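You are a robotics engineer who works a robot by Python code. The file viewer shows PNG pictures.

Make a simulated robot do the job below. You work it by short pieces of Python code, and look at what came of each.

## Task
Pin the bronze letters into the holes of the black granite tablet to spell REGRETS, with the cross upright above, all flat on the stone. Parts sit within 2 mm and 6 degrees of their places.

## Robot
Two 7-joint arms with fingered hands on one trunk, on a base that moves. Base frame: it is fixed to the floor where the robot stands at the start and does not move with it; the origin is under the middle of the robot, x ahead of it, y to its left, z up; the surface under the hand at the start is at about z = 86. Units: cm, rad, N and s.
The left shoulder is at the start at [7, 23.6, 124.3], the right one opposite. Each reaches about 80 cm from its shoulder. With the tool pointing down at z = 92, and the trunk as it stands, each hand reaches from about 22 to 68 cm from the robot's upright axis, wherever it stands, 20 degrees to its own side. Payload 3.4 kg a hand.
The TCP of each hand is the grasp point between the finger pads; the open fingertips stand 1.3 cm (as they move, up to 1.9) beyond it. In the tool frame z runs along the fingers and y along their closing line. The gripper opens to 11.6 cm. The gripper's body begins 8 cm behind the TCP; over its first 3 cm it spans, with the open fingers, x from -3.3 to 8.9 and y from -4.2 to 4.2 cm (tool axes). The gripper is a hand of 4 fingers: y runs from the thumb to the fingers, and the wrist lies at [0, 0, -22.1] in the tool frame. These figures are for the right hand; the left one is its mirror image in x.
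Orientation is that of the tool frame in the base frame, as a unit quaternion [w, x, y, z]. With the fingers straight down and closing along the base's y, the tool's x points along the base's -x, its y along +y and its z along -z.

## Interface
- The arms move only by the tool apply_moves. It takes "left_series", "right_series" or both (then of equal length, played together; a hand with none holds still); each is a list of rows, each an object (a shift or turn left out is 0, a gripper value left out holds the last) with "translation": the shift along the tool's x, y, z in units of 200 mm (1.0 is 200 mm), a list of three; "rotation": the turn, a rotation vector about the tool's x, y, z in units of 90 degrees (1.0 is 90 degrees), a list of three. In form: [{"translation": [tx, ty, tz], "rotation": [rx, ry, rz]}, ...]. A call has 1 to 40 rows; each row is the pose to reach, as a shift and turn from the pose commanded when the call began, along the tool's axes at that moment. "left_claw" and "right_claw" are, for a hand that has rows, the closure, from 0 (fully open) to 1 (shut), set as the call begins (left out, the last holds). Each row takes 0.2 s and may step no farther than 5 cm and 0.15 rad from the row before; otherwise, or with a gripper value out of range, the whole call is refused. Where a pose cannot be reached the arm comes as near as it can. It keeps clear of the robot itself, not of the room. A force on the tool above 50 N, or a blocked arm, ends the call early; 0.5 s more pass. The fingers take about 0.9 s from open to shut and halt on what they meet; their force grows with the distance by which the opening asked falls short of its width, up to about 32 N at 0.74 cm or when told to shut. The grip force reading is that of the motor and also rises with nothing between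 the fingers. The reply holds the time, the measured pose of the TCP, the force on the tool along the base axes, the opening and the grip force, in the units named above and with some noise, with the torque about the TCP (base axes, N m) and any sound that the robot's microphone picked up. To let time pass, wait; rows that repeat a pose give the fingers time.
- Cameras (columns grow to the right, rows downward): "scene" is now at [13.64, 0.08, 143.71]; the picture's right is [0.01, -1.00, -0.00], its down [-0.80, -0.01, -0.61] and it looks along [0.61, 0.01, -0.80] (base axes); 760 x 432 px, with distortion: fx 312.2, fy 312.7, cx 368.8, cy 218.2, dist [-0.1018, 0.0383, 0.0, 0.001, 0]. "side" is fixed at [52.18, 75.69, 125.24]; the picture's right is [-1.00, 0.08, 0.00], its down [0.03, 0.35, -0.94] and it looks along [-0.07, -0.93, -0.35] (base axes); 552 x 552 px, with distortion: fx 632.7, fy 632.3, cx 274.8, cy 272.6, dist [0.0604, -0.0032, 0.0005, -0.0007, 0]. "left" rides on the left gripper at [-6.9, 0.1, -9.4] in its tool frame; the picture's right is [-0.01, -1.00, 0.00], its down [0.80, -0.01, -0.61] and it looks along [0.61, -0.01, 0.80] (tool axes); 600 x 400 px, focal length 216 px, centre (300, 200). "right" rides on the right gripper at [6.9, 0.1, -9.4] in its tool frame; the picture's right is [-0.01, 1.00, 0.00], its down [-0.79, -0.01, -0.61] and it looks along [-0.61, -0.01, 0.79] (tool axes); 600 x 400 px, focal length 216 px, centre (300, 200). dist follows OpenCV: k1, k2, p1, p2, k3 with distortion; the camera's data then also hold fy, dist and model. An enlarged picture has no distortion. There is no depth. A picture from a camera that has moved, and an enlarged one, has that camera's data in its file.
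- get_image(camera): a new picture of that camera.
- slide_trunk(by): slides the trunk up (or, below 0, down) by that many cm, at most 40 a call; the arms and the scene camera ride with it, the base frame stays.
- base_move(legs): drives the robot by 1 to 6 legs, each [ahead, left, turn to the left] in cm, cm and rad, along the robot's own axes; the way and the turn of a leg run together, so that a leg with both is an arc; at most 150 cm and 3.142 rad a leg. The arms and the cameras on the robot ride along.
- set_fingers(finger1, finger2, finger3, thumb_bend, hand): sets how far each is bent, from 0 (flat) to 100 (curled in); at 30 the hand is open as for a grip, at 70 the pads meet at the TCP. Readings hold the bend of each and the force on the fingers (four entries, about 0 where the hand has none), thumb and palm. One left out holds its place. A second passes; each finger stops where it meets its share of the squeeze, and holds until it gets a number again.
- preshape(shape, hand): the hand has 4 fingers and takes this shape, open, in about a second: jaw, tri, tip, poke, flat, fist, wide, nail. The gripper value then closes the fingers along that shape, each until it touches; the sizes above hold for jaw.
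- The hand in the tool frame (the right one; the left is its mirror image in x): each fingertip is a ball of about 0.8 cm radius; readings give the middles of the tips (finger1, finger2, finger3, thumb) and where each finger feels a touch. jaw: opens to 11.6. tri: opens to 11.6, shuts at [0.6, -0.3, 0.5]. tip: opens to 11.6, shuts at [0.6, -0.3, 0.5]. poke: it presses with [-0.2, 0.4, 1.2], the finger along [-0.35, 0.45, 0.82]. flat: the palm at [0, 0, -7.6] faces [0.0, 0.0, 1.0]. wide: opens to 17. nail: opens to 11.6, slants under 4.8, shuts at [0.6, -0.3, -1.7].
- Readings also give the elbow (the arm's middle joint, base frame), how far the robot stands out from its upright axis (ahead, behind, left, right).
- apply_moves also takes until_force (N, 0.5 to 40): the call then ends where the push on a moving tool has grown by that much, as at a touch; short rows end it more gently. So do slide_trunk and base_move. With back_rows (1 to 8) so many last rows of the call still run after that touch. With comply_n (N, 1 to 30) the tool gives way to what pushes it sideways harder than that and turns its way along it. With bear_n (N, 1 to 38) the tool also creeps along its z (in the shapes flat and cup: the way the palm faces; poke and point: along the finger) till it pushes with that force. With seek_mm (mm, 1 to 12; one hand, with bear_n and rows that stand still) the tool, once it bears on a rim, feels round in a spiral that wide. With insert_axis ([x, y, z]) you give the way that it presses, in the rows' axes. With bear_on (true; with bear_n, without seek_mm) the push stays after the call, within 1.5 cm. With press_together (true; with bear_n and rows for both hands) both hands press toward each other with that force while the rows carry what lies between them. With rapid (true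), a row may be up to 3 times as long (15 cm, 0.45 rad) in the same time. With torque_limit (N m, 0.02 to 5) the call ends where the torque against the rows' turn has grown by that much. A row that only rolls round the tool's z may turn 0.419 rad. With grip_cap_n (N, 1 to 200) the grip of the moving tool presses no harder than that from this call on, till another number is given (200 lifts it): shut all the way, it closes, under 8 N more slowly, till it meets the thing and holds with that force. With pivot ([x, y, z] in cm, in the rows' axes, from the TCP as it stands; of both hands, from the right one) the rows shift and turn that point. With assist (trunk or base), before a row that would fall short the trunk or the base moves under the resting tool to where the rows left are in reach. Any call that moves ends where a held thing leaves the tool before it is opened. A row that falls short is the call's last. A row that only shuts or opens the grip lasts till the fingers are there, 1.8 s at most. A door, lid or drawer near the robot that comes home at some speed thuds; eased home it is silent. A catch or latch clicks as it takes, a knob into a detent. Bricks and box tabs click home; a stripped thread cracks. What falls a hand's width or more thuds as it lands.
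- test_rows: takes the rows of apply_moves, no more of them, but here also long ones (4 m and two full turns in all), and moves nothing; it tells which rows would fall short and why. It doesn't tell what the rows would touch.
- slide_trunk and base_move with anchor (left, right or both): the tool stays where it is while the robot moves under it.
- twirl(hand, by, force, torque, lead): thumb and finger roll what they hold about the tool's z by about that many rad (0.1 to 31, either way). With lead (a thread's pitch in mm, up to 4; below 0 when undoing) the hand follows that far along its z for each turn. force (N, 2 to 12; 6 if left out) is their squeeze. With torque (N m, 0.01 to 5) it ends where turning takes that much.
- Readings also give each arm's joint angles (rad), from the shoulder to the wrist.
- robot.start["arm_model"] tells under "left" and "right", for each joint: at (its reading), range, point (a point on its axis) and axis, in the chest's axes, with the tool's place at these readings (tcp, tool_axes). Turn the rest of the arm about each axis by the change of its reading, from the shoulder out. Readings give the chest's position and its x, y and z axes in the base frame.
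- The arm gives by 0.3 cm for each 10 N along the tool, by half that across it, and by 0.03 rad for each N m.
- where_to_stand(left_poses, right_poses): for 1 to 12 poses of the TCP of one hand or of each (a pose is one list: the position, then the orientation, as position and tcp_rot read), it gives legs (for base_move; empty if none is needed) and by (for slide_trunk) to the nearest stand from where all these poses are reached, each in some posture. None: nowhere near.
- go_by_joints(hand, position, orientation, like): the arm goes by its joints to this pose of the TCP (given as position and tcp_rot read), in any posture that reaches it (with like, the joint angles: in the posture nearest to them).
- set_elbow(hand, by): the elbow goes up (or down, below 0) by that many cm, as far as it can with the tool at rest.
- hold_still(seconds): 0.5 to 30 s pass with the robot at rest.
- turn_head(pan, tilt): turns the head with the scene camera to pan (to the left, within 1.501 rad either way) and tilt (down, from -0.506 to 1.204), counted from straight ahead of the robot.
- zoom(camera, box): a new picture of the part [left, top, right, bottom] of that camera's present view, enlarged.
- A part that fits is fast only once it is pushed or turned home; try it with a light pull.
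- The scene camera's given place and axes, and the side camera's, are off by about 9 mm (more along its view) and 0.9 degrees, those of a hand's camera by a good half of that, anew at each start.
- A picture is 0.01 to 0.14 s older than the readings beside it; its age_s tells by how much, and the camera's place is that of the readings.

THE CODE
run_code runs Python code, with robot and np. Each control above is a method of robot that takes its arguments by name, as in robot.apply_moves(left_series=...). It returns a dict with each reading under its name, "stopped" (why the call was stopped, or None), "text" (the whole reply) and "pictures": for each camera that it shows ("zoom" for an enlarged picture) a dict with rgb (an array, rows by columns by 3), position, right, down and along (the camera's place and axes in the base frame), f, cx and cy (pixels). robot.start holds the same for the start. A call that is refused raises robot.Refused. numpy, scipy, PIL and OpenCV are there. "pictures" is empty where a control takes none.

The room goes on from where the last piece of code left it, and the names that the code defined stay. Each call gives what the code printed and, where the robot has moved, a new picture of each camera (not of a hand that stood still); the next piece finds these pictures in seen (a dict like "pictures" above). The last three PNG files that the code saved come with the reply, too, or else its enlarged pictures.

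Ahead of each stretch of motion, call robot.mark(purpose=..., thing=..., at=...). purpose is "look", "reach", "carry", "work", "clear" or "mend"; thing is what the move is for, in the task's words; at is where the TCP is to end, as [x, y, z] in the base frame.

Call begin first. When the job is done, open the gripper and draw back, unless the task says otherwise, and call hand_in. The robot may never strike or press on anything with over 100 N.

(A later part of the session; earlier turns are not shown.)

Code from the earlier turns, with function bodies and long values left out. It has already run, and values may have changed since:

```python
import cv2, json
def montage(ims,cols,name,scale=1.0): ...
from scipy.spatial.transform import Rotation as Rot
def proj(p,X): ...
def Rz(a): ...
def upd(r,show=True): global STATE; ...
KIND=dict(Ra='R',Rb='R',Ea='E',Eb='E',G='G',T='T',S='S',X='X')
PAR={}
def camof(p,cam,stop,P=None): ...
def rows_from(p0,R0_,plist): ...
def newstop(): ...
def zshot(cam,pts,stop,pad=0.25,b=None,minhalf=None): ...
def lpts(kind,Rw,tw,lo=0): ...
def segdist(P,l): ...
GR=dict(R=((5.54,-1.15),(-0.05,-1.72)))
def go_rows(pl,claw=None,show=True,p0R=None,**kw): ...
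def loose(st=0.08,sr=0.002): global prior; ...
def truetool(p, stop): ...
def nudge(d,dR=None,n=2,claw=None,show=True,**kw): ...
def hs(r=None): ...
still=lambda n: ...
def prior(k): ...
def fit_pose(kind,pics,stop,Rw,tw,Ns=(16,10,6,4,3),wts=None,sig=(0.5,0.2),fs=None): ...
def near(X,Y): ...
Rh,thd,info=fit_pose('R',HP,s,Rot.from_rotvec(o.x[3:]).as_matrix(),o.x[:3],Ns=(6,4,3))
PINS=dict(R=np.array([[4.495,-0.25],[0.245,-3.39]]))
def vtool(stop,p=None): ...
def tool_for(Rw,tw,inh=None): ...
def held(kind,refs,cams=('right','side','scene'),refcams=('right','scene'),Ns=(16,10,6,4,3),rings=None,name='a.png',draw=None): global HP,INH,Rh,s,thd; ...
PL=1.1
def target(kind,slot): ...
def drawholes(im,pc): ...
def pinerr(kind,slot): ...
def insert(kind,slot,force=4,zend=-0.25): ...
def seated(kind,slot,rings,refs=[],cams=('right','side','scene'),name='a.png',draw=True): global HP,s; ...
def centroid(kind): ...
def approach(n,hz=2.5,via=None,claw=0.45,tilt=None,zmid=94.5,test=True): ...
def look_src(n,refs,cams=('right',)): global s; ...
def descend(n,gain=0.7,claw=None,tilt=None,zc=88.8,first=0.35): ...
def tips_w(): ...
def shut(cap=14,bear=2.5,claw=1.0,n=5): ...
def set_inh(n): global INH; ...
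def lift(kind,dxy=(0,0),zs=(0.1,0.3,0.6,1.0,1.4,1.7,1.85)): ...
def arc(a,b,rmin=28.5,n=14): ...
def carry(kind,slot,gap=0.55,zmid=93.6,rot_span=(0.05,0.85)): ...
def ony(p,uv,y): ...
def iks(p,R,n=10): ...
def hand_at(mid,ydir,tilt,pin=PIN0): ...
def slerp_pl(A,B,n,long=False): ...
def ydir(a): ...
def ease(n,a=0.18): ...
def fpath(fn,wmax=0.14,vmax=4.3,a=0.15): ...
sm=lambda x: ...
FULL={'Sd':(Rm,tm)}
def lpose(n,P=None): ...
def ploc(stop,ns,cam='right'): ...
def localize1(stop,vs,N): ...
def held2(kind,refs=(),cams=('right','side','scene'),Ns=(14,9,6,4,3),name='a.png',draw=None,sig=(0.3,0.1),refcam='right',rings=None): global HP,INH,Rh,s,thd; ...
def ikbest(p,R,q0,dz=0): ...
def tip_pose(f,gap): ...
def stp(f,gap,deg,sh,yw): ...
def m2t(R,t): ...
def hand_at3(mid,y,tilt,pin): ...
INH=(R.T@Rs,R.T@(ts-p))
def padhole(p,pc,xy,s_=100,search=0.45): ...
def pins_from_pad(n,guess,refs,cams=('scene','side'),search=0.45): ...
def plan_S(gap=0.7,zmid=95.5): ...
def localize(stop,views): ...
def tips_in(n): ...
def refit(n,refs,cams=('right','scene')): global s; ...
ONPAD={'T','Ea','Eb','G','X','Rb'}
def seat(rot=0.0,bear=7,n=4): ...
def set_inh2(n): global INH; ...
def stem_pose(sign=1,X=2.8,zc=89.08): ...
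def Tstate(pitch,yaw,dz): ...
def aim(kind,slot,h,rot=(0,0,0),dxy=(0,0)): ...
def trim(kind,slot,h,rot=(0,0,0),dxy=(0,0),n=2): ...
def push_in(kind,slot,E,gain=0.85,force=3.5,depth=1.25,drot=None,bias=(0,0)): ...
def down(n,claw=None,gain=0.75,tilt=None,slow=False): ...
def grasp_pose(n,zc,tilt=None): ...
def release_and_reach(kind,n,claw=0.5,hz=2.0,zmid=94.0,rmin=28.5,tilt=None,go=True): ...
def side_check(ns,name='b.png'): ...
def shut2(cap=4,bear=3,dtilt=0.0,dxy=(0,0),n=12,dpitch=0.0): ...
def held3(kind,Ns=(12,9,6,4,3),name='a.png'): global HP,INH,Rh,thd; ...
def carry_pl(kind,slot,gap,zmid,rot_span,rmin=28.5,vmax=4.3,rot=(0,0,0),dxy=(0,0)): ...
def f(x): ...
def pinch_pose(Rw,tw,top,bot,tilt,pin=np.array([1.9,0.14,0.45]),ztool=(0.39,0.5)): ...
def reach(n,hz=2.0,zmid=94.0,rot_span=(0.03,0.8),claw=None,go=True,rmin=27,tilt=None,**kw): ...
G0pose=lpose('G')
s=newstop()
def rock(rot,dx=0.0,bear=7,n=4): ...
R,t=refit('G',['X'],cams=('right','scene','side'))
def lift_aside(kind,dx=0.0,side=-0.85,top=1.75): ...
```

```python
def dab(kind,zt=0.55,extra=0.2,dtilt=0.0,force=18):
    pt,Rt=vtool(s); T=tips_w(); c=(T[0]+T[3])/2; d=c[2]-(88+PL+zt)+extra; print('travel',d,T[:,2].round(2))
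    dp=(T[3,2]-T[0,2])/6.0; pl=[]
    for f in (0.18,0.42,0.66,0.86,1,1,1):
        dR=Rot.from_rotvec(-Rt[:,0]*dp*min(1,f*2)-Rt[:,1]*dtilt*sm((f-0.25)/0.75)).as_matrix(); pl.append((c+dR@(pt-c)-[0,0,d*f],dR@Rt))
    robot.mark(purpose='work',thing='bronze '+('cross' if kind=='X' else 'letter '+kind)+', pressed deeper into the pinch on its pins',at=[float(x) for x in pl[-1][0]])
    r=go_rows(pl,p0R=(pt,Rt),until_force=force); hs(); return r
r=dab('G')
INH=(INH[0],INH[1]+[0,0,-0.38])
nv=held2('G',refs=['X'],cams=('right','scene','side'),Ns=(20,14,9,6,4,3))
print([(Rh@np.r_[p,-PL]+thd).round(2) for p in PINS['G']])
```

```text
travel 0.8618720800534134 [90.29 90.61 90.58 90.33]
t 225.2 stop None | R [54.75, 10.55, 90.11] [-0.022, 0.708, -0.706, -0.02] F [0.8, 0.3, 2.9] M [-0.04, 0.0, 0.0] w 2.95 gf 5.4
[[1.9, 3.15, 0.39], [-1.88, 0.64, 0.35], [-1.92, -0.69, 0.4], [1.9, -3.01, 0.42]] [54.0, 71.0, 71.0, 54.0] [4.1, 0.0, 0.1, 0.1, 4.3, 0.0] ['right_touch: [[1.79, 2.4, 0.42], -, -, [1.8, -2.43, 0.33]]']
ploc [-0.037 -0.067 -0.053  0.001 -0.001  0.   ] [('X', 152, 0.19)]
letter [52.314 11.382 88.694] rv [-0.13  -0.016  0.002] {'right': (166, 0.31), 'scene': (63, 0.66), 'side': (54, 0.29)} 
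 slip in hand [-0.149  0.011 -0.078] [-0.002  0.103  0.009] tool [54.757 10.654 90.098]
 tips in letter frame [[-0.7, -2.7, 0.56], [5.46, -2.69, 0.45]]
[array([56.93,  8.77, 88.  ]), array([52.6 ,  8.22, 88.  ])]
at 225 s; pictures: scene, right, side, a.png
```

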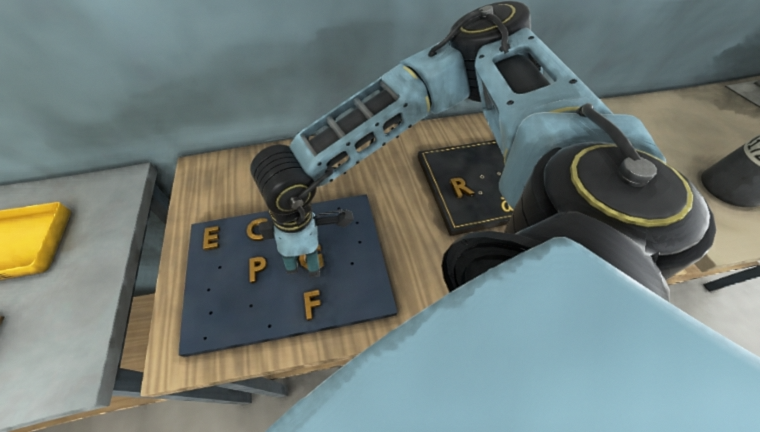

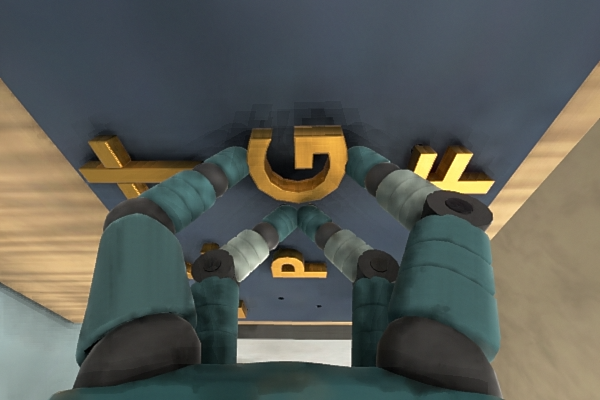

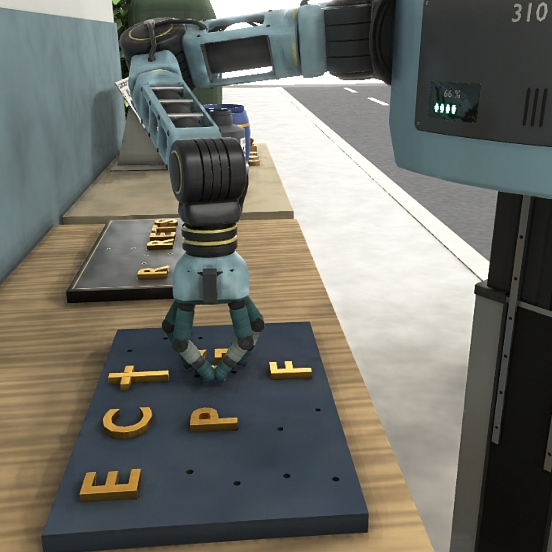

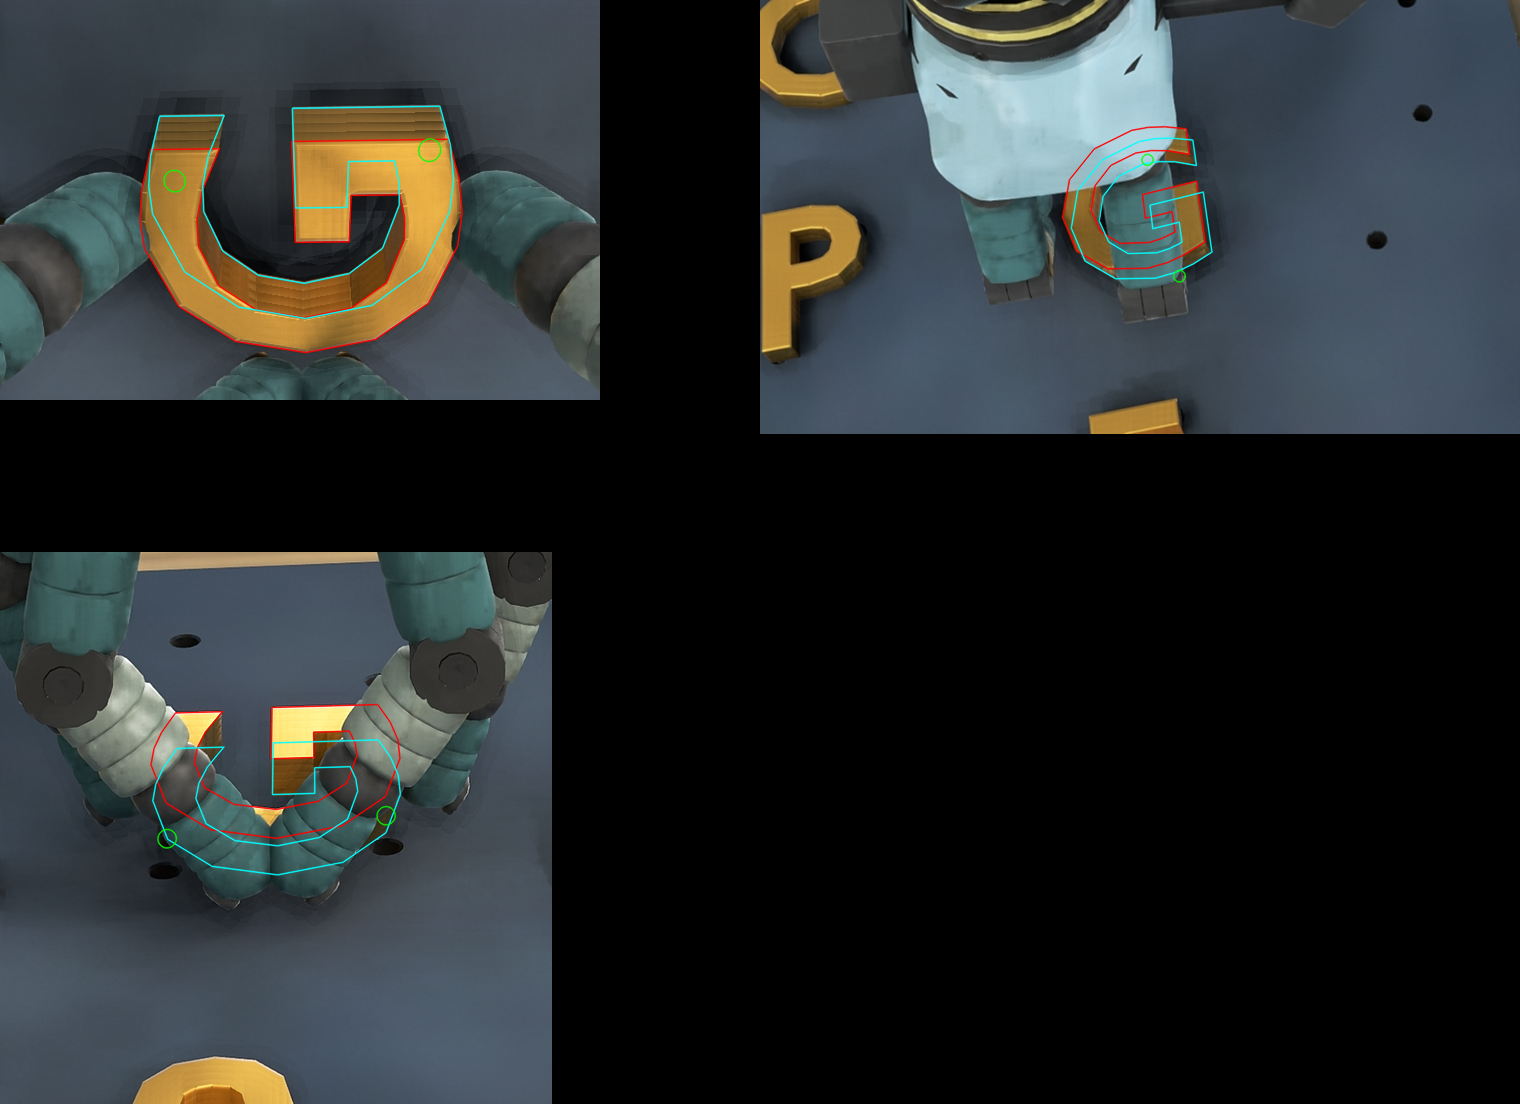

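```python
PINS['G']=np.array([[4.598,-2.51],[0.26,-3.07]])
pt,Rt,pl=carry_pl('G','G',0.7,93.3,(0.1,0.85),25,vmax=4.6,rot=(0.04,0,0))
pl=[(pt,Rt),(pt+[0,0,0.3],Rt)]+pl
t=robot.test_rows(right_series=rows_from(pt,Rt,pl))['text']; print(len(pl),t[:300]); print([(p-pt).round(1).tolist() for p,R in pl[:6]])
if t.startswith('every row'):
    robot.mark(purpose='carry',thing='bronze letter G',at=[float(x) for x in pl[-1][0]])
    r=go_rows(pl,p0R=(pt,Rt),grip_cap_n=8); hs(); print(r['right_joint angles'],'out of reach' in r['text'])
    if not r['stopped']:
        RG=[['Xb'],['Xt'],['E1t'],['E1b'],['Gb'],['Gt']]
        nv=held2('G',cams=('right','side'),Ns=(20,14,9,6,4,3),rings=RG,draw=drawholes,sig=(0.3,0.2))
        FULL['G']=G0pose; PG=pins_from_pad('G',PINS['G'],['X','Ea']); FULL.pop('G')
        E=pinerr('G','G'); print(tips_w()[:,2])
```

```text
16 every row is in reach
right fingertips at the last pose, as now bent (base frame): [[62.8, -35.8, 90.2], [65.2, -32.1, 91.0], [66.4, -32.0, 91.0], [68.9, -35.7, 90.1]]
[[0.0, 0.0, 0.0], [0.0, 0.0, 0.3], [0.0, -0.2, 0.7], [0.2, -0.9, 2.7], [1.0, -4.2, 3.2], [2.1, -8.6, 3.2]]
t 229.7 stop None | R [65.91, -33.98, 90.83] [-0.076, 0.705, -0.7, -0.086] F [0.3, -0.2, -0.4] M [0.02, 0.0, -0.01] w 2.93 gf 8.2
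[[1.9, 3.09, 0.41], [-1.88, 0.64, 0.35], [-1.92, -0.69, 0.4], [1.83, -3.01, 0.44]] [55.0, 71.0, 71.0, 55.0] [6.7, 0.1, 0.0, 0.0, 6.8, 0.1] ['right_touch: [[1.77, 2.37, 0.39], -, -, [1.78, -2.52, 0.36]]']
[1.569, 2.159, -1.948, 1.681, -1.363, 1.187, 0.037] False
rings ['Xb', 'Xt', 'E1t', 'E1b']
loc right [0.1795, -0.0289, -0.0563, 0.0013, 0.0001, 0.0002] ring res px [('Xb', [0.7, 0.7]), ('Xt', [-0.8, -0.3]), ('E1t', [1.4, -1.0]), ('E1b', [-0.4, 0.3])]
letter [ 63.344 -33.139  89.458] rv [0.011 0.01  0.01 ] {'right': (146, 0.25), 'side': (50, 0.4)} 
 slip in hand [-0.001 -0.037  0.09 ] [-0.007  0.03  -0.   ] tool [ 65.792 -34.079  90.817]
 tips in letter frame [[-0.67, -2.71, 0.6], [5.43, -2.65, 0.55]]
ploc [ 0.005  0.003  0.007 -0.     0.    -0.   ] [('X', 120, 0.09), ('Ea', 201, 0.16)]
G scene [ 4.561 -2.542] 0.97 0.298
G scene [ 0.239 -3.11 ] 0.98 0.309
G side [ 4.586 -2.43 ] 0.95 0.296
G side [ 0.269 -3.02 ] 0.96 0.317
pin tips - holes [[-0.103, -0.076, 0.272], [-0.104, -0.071, 0.308]]
[90.034 90.915 90.854 89.924]
at 230 s; pictures: scene, right, side, a.png
```

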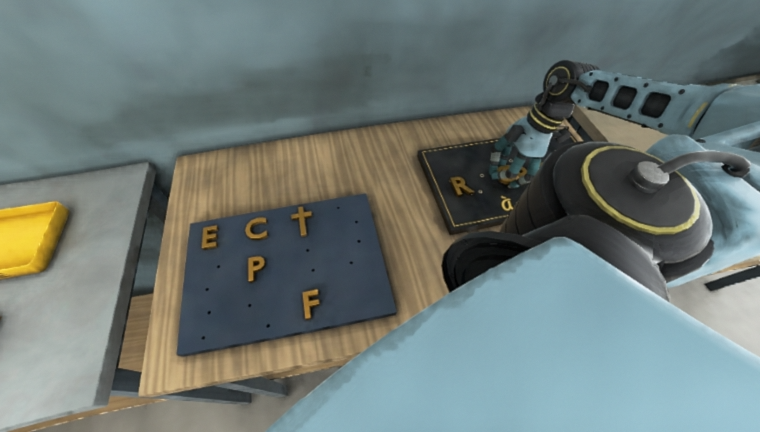

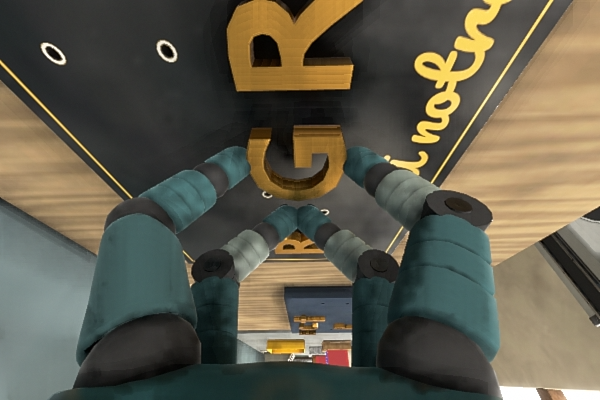

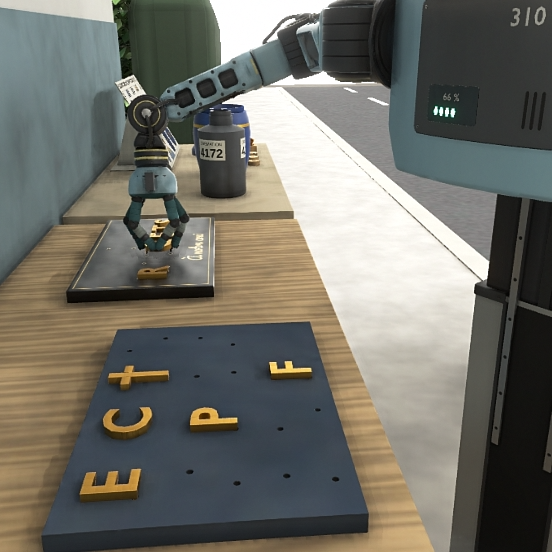

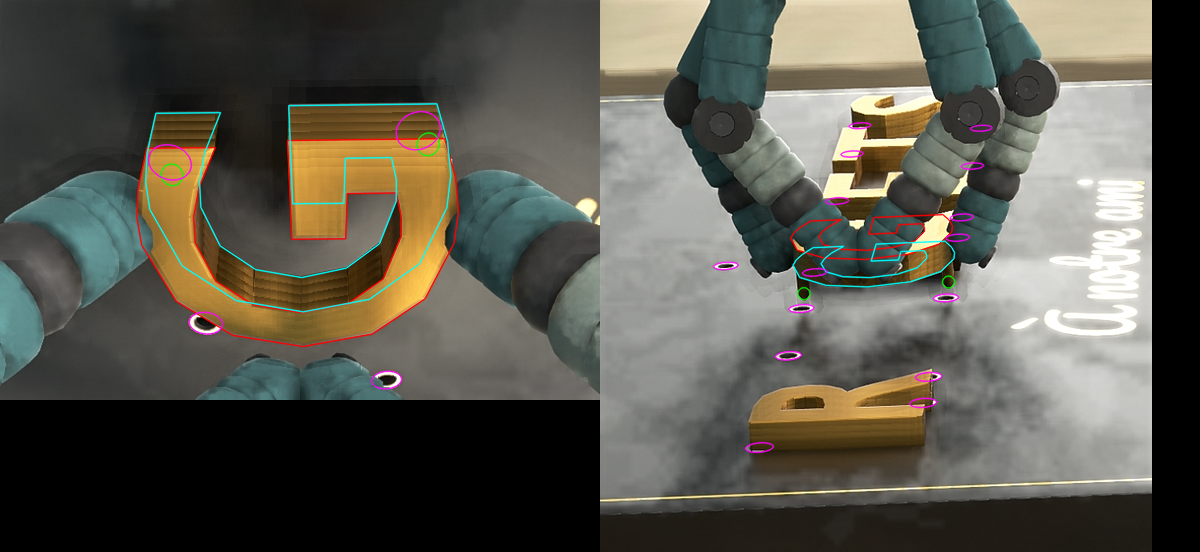

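```python
PINS['G']=np.array([[4.59,-2.51],[0.262,-3.08]])
r=trim('G','G',0.24,rot=(0.008,0,0),dxy=(-0.03,-0.01),n=1)
nv=held2('G',cams=('right','side'),Ns=(9,6,4,3),rings=RG,draw=drawholes,sig=(0.3,0.2))
E=pinerr('G','G')
```

```text
move [ 0.054  0.075 -0.055] [-0.003 -0.01  -0.001]
t 230.5 stop None | R [65.98, -34.03, 90.78] [-0.079, 0.705, -0.7, -0.082] F [0.0, 0.0, -0.3] M [0.01, 0.0, 0.01] w 2.93 gf 8.4
[[1.9, 3.09, 0.41], [-1.88, 0.64, 0.35], [-1.92, -0.69, 0.4], [1.83, -3.01, 0.44]] [55.0, 71.0, 71.0, 55.0] [6.7, 0.0, 0.1, 0.0, 6.7, 0.1] ['right_touch: [[1.81, 2.4, 0.39], -, -, [1.84, -2.38, 0.44]]']
rings ['Xb', 'Xt', 'E1b']
loc right [0.0226, 0.086, -0.0659, -0.0005, -0.0014, 0.0008] ring res px [('Xb', [0.6, 0.7]), ('Xt', [-0.5, -0.6]), ('E1b', [-0.1, 0.2])]
letter [ 63.442 -33.148  89.423] rv [ 0.01  -0.005  0.01 ] {'right': (146, 0.2), 'side': (50, 0.35)} 
 slip in hand [ 0.003  0.002 -0.001] [ 0.     0.001 -0.   ] tool [ 65.872 -34.084  90.818]
 tips in letter frame [[-0.67, -2.7, 0.6], [5.43, -2.65, 0.55]]
pin tips - holes [[0.004, -0.086, 0.306], [0.012, -0.09, 0.279]]
at 230 s; pictures: scene, side, a.png
```

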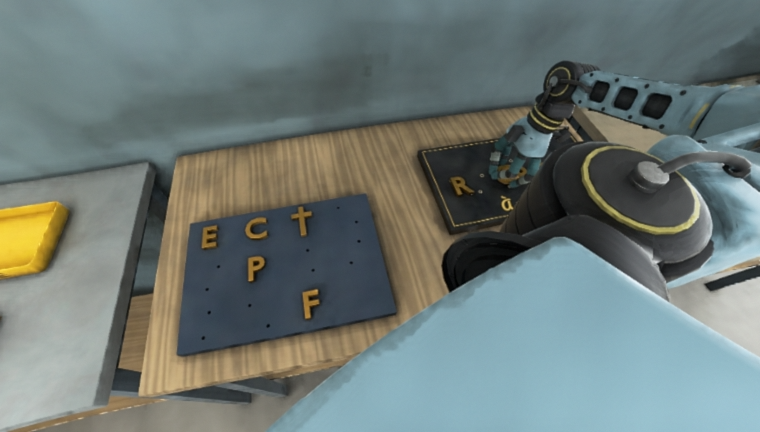

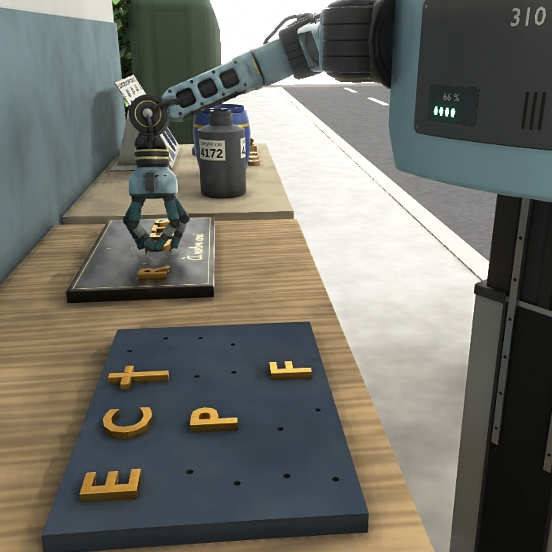

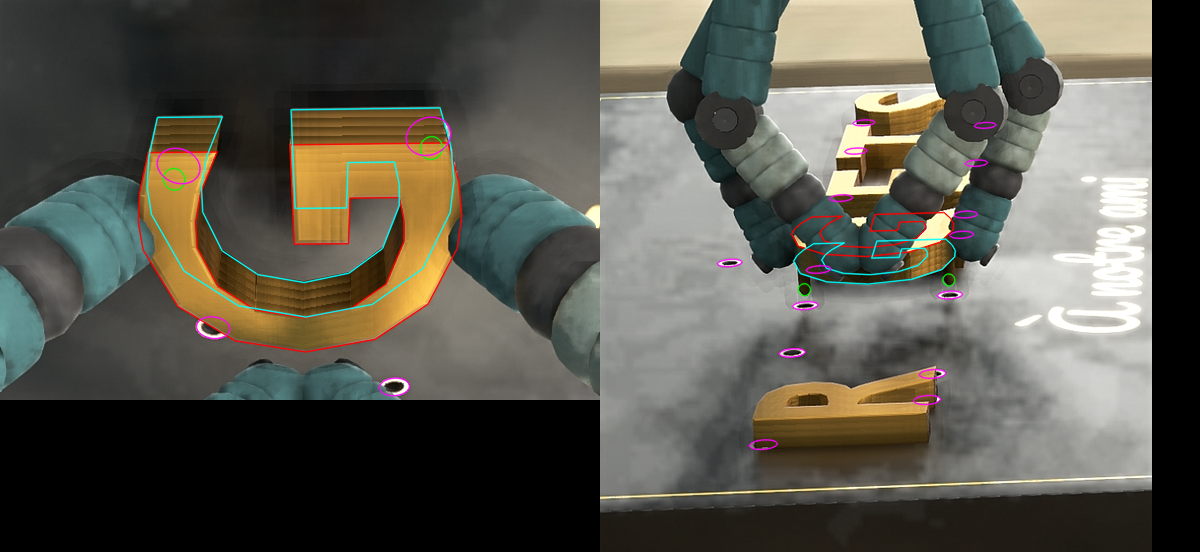

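```python
r=push_in('G','G',E,gain=0.55,force=3.5,depth=1.2)
nv=held2('G',cams=('right','side'),Ns=(12,9,6,4,3),rings=RG,draw=drawholes,sig=(0.3,0.2))
E=pinerr('G','G'); print(tips_w()[:,2])
```

```text
t 233.3 stop stopped in row 11 (right hand): the force on the tool changed by as much as was asked; the commanded pose now lies on the row's line, as far along as the tool got | R [65.86, -33.87, 89.74] [-0.079, 0.705, -0.7, -0.081] F [-0.4, 0.2, -0.7] M [0.02, -0.04, 0.0] w 2.93 gf 8.4
[[1.9, 3.09, 0.41], [-1.88, 0.64, 0.35], [-1.92, -0.69, 0.4], [1.83, -3.01, 0.44]] [55.0, 71.0, 71.0, 55.0] [7.1, 0.1, 0.0, 0.0, 7.7, 0.1] ['right_touch: [[1.81, 2.42, 0.42], -, -, [1.92, -2.54, 0.45]]']
rings ['Xb', 'Xt', 'E1t']
loc right [0.0367, 0.1056, -0.0835, 0.0, -0.0012, 0.0002] ring res px [('Xb', [0.4, 1.1]), ('Xt', [-0.6, -0.7]), ('E1t', [0.5, -0.2])]
letter [ 63.424 -32.974  88.316] rv [-0.031 -0.004  0.012] {'right': (163, 0.18), 'side': (66, 0.24)} 
 slip in hand [ 0.011 -0.013 -0.002] [-0.003  0.039 -0.001] tool [ 65.844 -33.871  89.806]
 tips in letter frame [[-0.69, -2.69, 0.58], [5.41, -2.64, 0.55]]
pin tips - holes [[-0.011, 0.053, -0.706], [-0.001, 0.04, -0.703]]
[88.977 89.889 89.849 88.964]
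at 233 s; pictures: scene, right, side, a.png
```

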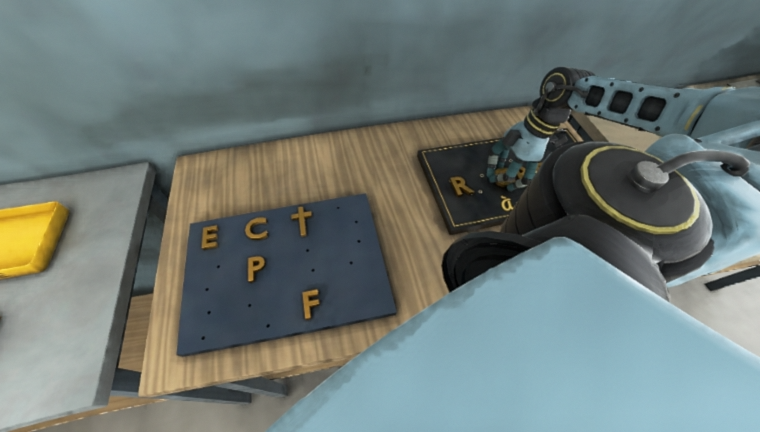

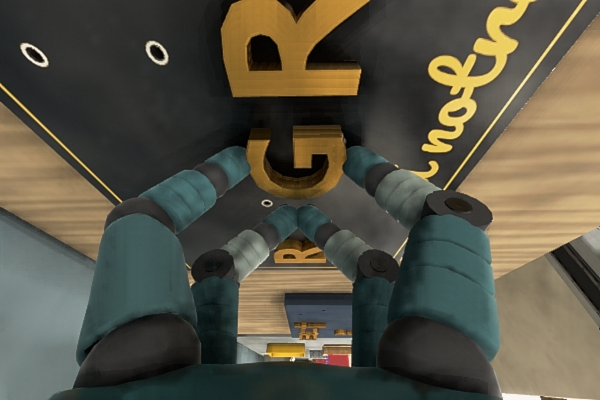

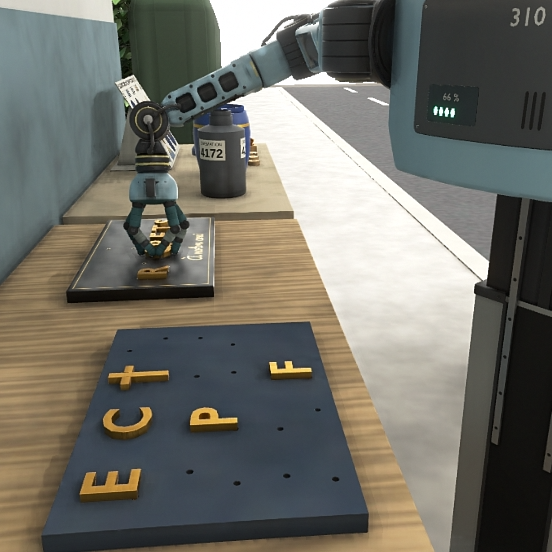

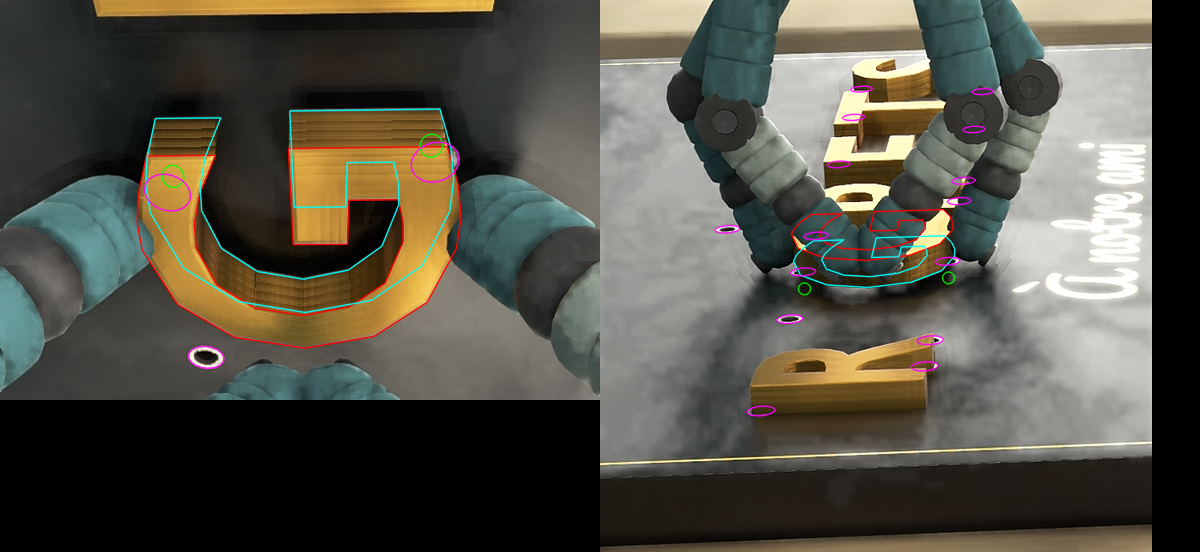

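```python
pt,Rt=vtool(s); ONPAD.discard('G')
robot.mark(purpose='clear',thing='bronze letter G',at=[float(x) for x in pt])
r=upd(robot.apply_moves(right_series=still(1),right_claw=0.505)); hs()
R_,t_,nv=seated('G','G',[['Xb'],['Xt'],['E1t'],['E1b']],refs=['R2'],cams=('right','side'))
```

```text
t 235.7 stop None | R [65.84, -33.84, 89.76] [-0.079, 0.705, -0.7, -0.081] F [-0.3, -0.4, 2.4] M [-0.05, 0.01, 0.0] w 5.51 gf 0.0
[[1.96, 3.57, 0.45], [-1.89, 3.59, 0.45], [-1.93, -3.62, 0.44], [1.94, -3.69, 0.51]] [51.0, 51.0, 51.0, 51.0] [1.2, 0.1, 0.0, 0.0, 1.4, 0.0] ['right_touch: [[2.35, 4.02, 1.48], -, -, [2.24, -3.89, 1.28]]']
right R2 [-2. -3.] 0.97 110 | 
rings [('right', 'Xb'), ('right', 'Xt'), ('right', 'E1t'), ('right', 'E1b')]
loc right [0.0388, 0.1121, -0.0877, 0.0001, -0.0012, 0.0007] ring res px [('Xb', [0.6, 0.8]), ('Xt', [-0.6, -0.9]), ('E1t', [0.4, -0.2]), ('E1b', [0.5, -0.0])]
off target [-0.039  0.059 -0.003] rv [ 0.    -0.001  0.001] {'right': (171, 0.18), 'side': (91, 0.17)} corner heights [-0. -0. -0. -0. -0. -0. -0. -0. -0. -0.]
at 236 s; pictures: scene, right, side, a.png
```

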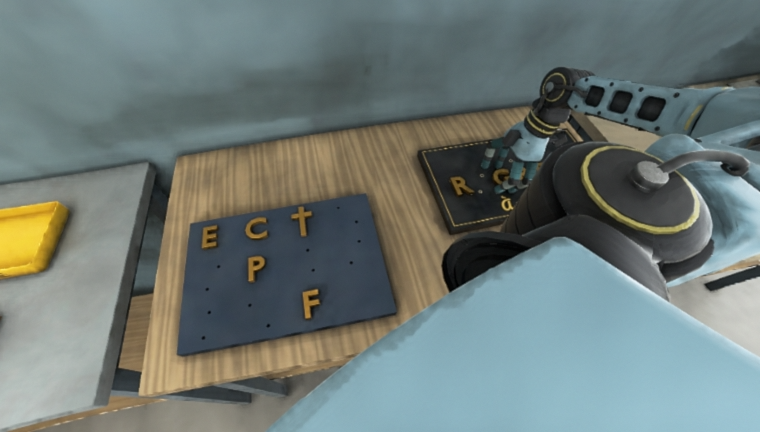

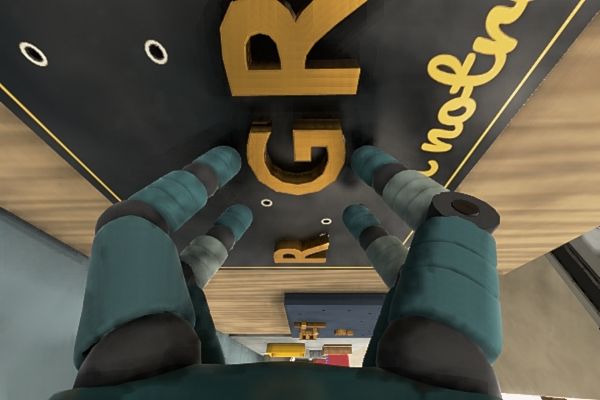

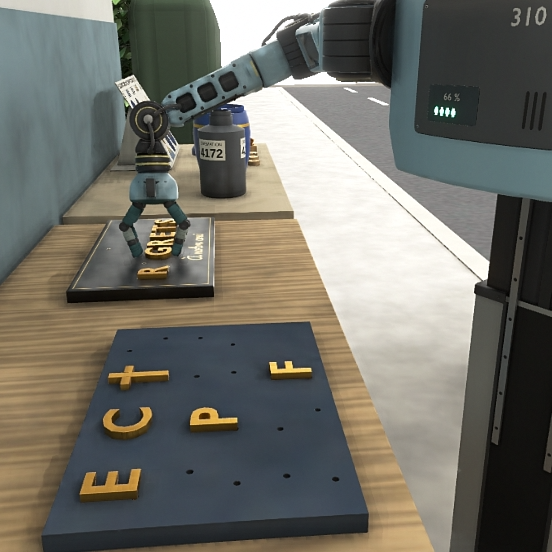

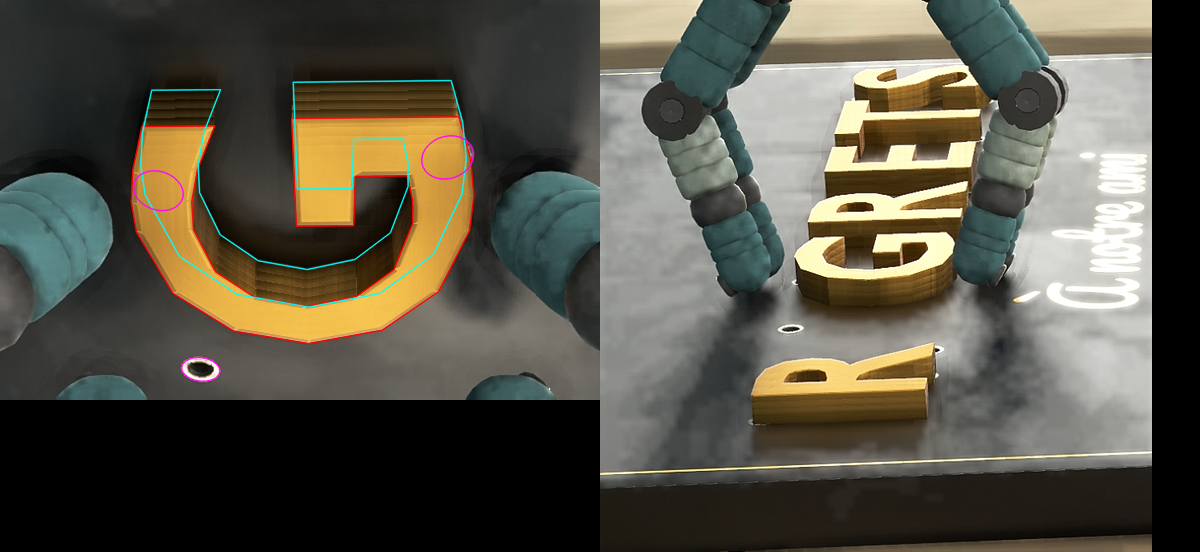

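```python
KIND['G1']='G'; PAR['L','G1']=np.r_[t_[:2],Rot.from_matrix(R_).as_rotvec()[2]]
GR['E']=((5.36,-1.27),(-0.62,-1.27)); PIN0=np.array([1.9,0.07,0.44]); PITCH=0.012
r=reach('Ea')
if r:
    nv,pt,Rt=look_src('Ea',['Ea']); pg,Rg=grasp_pose('Ea',88.9); print(pg-pt,Rot.from_matrix(Rg@Rt.T).as_rotvec())
    p=zshot('right',np.array([[60,26,88],[70,32,88],[70,26,88]]),s); pc=camof(p,'right',s); im=np.array(p['rgb']).astype(np.uint8).copy()
    for x in (67.4,67.6,67.8,68.0):
        for y in (27,28,29,30): u=proj(pc,np.array([x,y,88.]))[0]; cv2.circle(im,(int(u[0]),int(u[1])),1,(255,0,0),-1)
    montage([im],1,'a.png')
```

```text
19 every row is in reach
right fingertips at the last pose, as now bent (base frame): [[59.9, 29.0, 89.0], [59.8, 32.8, 89.3], [67.0, 32.8, 89.2], [67.1, 29.0, 88.9]]
t 240.7 stop None | R [63.44, 30.78, 91.77] [-0.021, 0.709, -0.704, -0.027] F [-0.3, 0.4, 0.4] M [0.01, 0.01, 0.01] w 5.77 gf 0.0
[[1.92, 3.72, 0.46], [-1.98, 3.72, 0.51], [-1.92, -3.68, 0.5], [1.98, -3.68, 0.49]] [50.0, 50.0, 50.0, 50.0] [0.1, 0.1, 0.1, 0.0, 0.0, 0.0] []
[58.93, -0.37, 120.5] [1.435, 0.232, -1.712, 1.121, -1.606, 1.29, 1.499] False
right Ea [2. 7.] 0.98 145 | 
loc right [-0.0223, -0.0647, 0.0203, 0.0006, -0.0002, -0.0001] rms 0.122
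[-0.019  0.204 -2.258] [-0.003  0.002 -0.004]
at 241 s; pictures: scene, right, side, a.png
```

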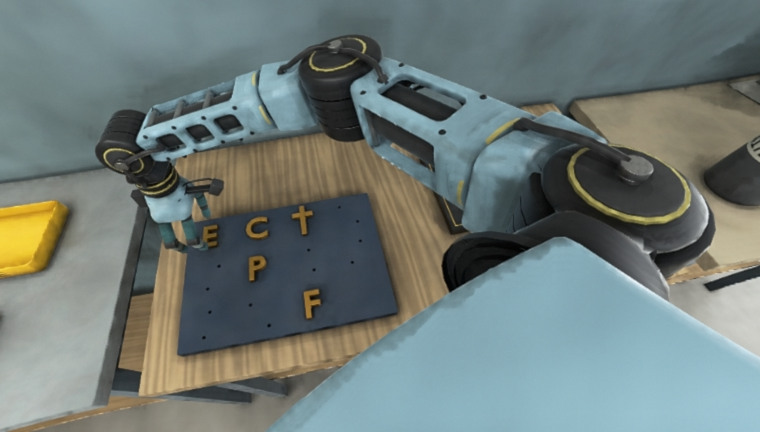

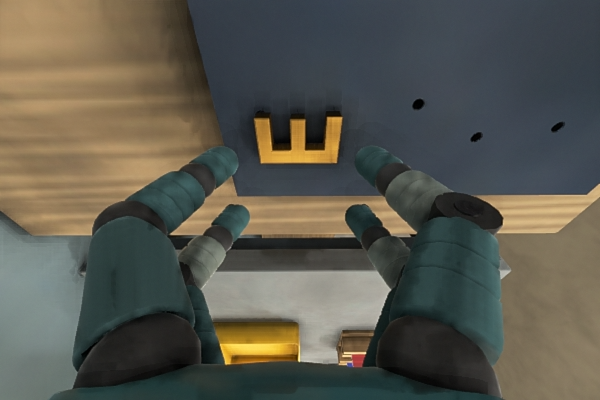

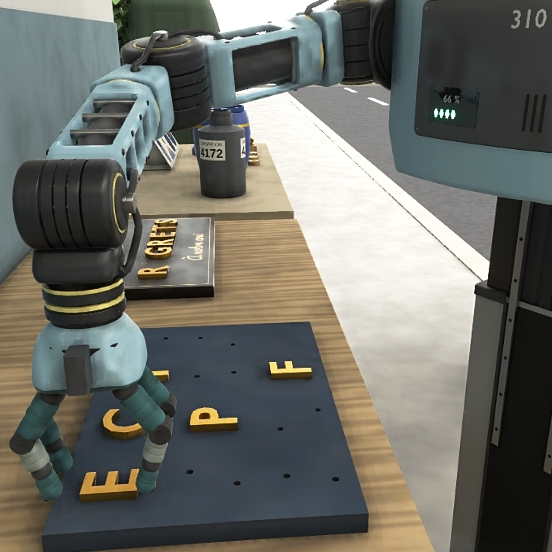

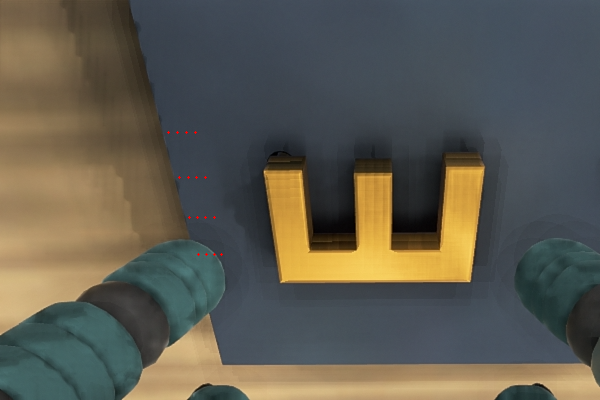

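```python
E0pose=lpose('Ea')
r=down('Ea')
s=newstop(); nv=ploc(s,['Ea']); tips_in('Ea'); print(tips_w()[:,2].round(2)); pg,Rg=grasp_pose('Ea',88.9); pt,Rt=vtool(s); print(pg-pt,Rot.from_matrix(Rg@Rt.T).as_rotvec())
```

```text
t 243.0 stop stopped in row 9 (right hand): the force on the tool changed by as much as was asked; the commanded pose now lies on the row's line, as far along as the tool got | R [63.44, 30.95, 89.48] [0.019, -0.706, 0.707, 0.025] F [-0.4, -0.2, -0.2] M [0.0, 0.04, -0.01] w 5.79 gf 0.1
[[1.92, 3.72, 0.46], [-1.98, 3.72, 0.51], [-1.92, -3.68, 0.5], [1.98, -3.68, 0.49]] [50.0, 50.0, 50.0, 50.0] [0.0, 0.1, 0.1, 0.0, 0.0, 0.0] []
ploc [-0.051 -0.026 -0.002  0.    -0.     0.   ] [('Ea', 158, 0.24)]
tips in letter frame [[-1.26, -1.26, 0.96], [6.14, -1.35, 0.86]]
[88.96 89.15 89.09 88.86]
[-0.025 -0.013 -0.048] [0.    0.003 0.005]
at 243 s; pictures: scene, right, side, 1579_zoom.png
```

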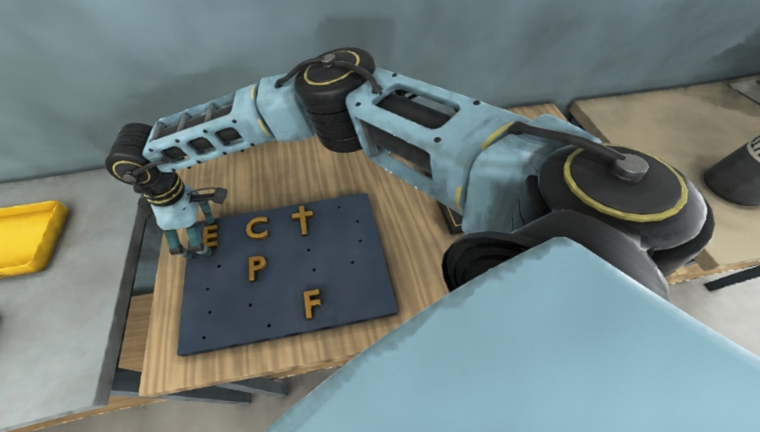

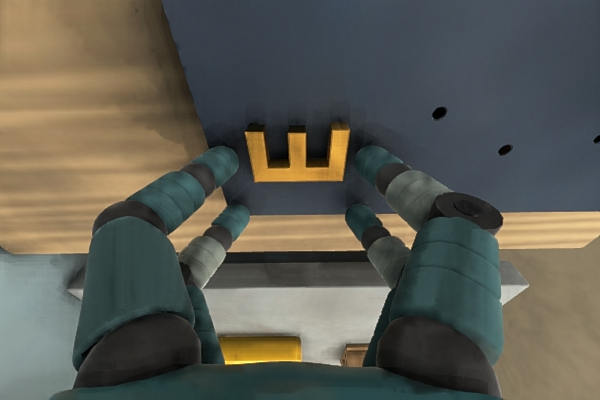

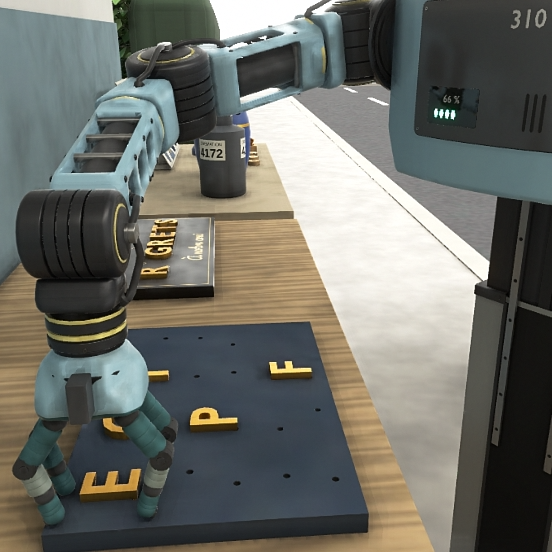

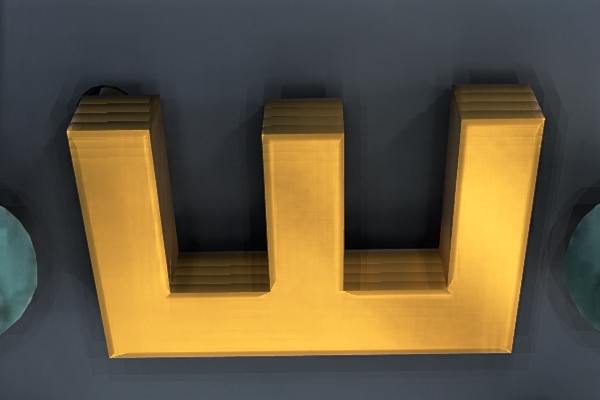

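```python
r=shut2(cap=4.2,bear=5,dxy=(-0.02,0.02),dpitch=-0.008,n=12)
s=newstop(); ploc(s,['X'],'scene'); Rw,tw=lpose('Ea'); HP={c:zshot(c,lpts('E',Rw,tw),s,pad=0.3) for c in ('scene','side')}
R,t,info=fit_pose('E',HP,s,Rw,tw,Ns=(14,9,6,4,3),sig=(0.3,0.03)); print('moved',t-tw,Rot.from_matrix(R@Rw.T).as_rotvec(),info)
ploc(s,['Ea']); tips_in('Ea'); print(tips_w()[:,2].round(2))
```

```text
t 243.7 stop None | R [63.57, 31.08, 89.49] [0.019, -0.706, 0.708, 0.024] F [-0.6, -1.0, 4.0] M [-0.12, -0.14, -0.03] w 5.74 gf 0.0
t 246.4 stop None | R [63.53, 31.07, 89.49] [0.019, -0.706, 0.708, 0.024] F [-0.2, 1.2, 3.5] M [-0.07, -0.09, 0.03] w 2.91 gf 4.1
[[1.91, 3.03, 0.57], [-1.88, 0.65, 0.48], [-1.98, -0.5, 0.42], [1.91, -2.95, 0.37]] [55.0, 71.0, 71.0, 54.0] [4.7, 0.1, 0.1, 0.0, 7.4, 0.0] ['right_touch: [[1.96, 2.5, 0.6], -, -, [2.15, -2.73, 0.8]]']
ploc [ 0.007  0.001  0.001 -0.     0.    -0.   ] [('X', 120, 0.08)]
moved [ 0.082 -0.011  0.013] [-0.001  0.002 -0.001] {'scene': (160, 0.21), 'side': (78, 0.18)}
ploc [ 0.126  0.009  0.015 -0.     0.001  0.   ] [('Ea', 131, 0.24)]
tips in letter frame [[-0.66, -1.18, 0.78], [5.32, -1.22, 0.94]]
[88.79 89.09 89.15 88.94]
at 246 s; pictures: scene, right, side, 1591_zoom.png, 1593_zoom.png, 1595_zoom.png
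```

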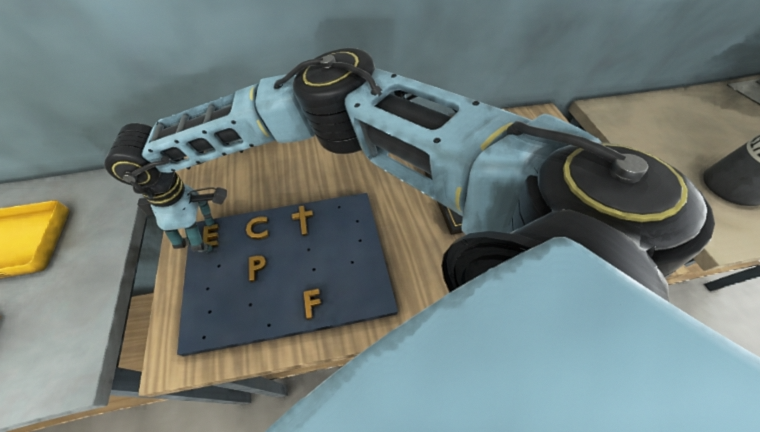

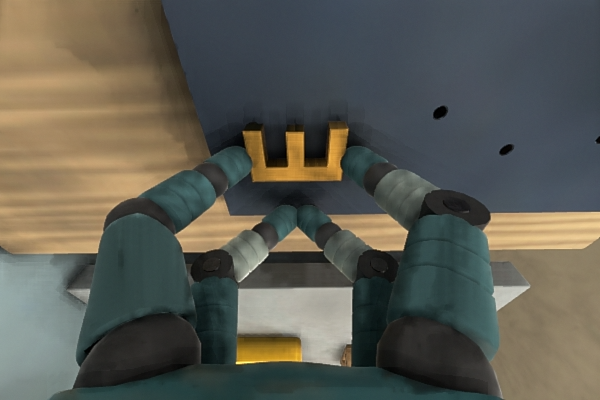

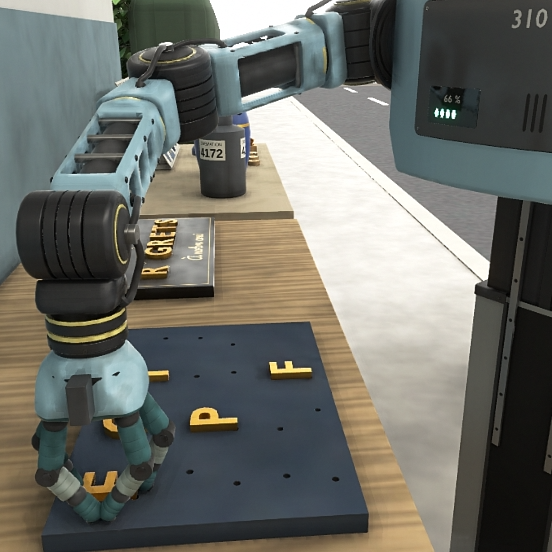

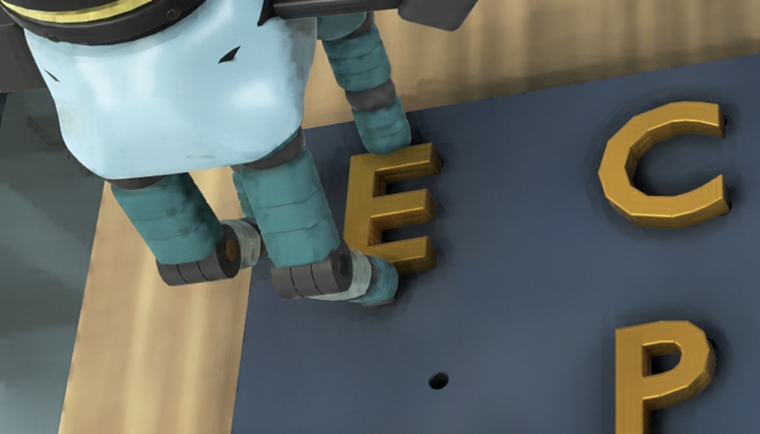

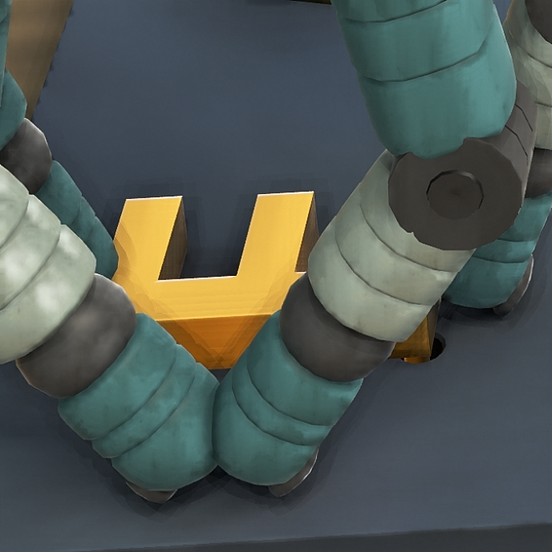

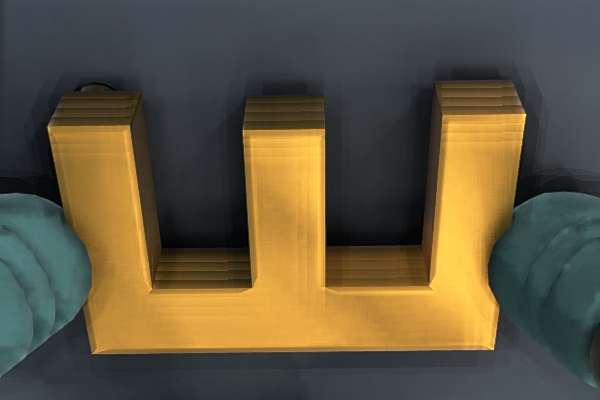

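```python
PAR['L','Ea']=np.r_[t[:2],Rot.from_matrix(R).as_rotvec()[2]]; ploc(s,['Ea']); set_inh2('Ea')
r=lift_aside('E',dx=-0.05,side=-0.85,top=1.7)
s=newstop(); ploc(s,['X'],'scene'); held3('E')
print([(Rh@np.r_[p,-PL]+thd).round(2) for p in PINS['E']])
```

```text
ploc [0.051 0.001 0.009 0.    0.    0.   ] [('Ea', 131, 0.21)]
t 248.3 stop None | R [63.44, 30.32, 90.9] [0.02, -0.705, 0.709, 0.026] F [0.3, 0.4, -0.5] M [0.04, -0.03, 0.01] w 2.91 gf 4.1
[[1.96, 2.98, 0.35], [-1.88, 0.65, 0.48], [-1.98, -0.5, 0.42], [1.91, -2.95, 0.37]] [55.0, 71.0, 71.0, 55.0] [4.1, 0.0, 0.0, 0.0, 4.1, 0.0] ['right_touch: [[1.89, 2.36, 0.57], -, -, [1.91, -2.36, 0.52]]']
ploc [ 0.006  0.001  0.001 -0.     0.    -0.   ] [('X', 120, 0.06)]
letter [61.045 29.626 89.522] rv [0.02  0.008 0.005] {'right': (131, 0.19)} 
 slip in hand [-0.004 -0.004  0.021] [-0.007 -0.018 -0.001]
 tips in letter frame [[-0.62, -1.24, 0.99], [5.31, -1.22, 0.97]]
[array([65.55, 27.12, 88.34]), array([61.28, 29.4 , 88.41])]
at 248 s; pictures: scene, right, side, a.png
```

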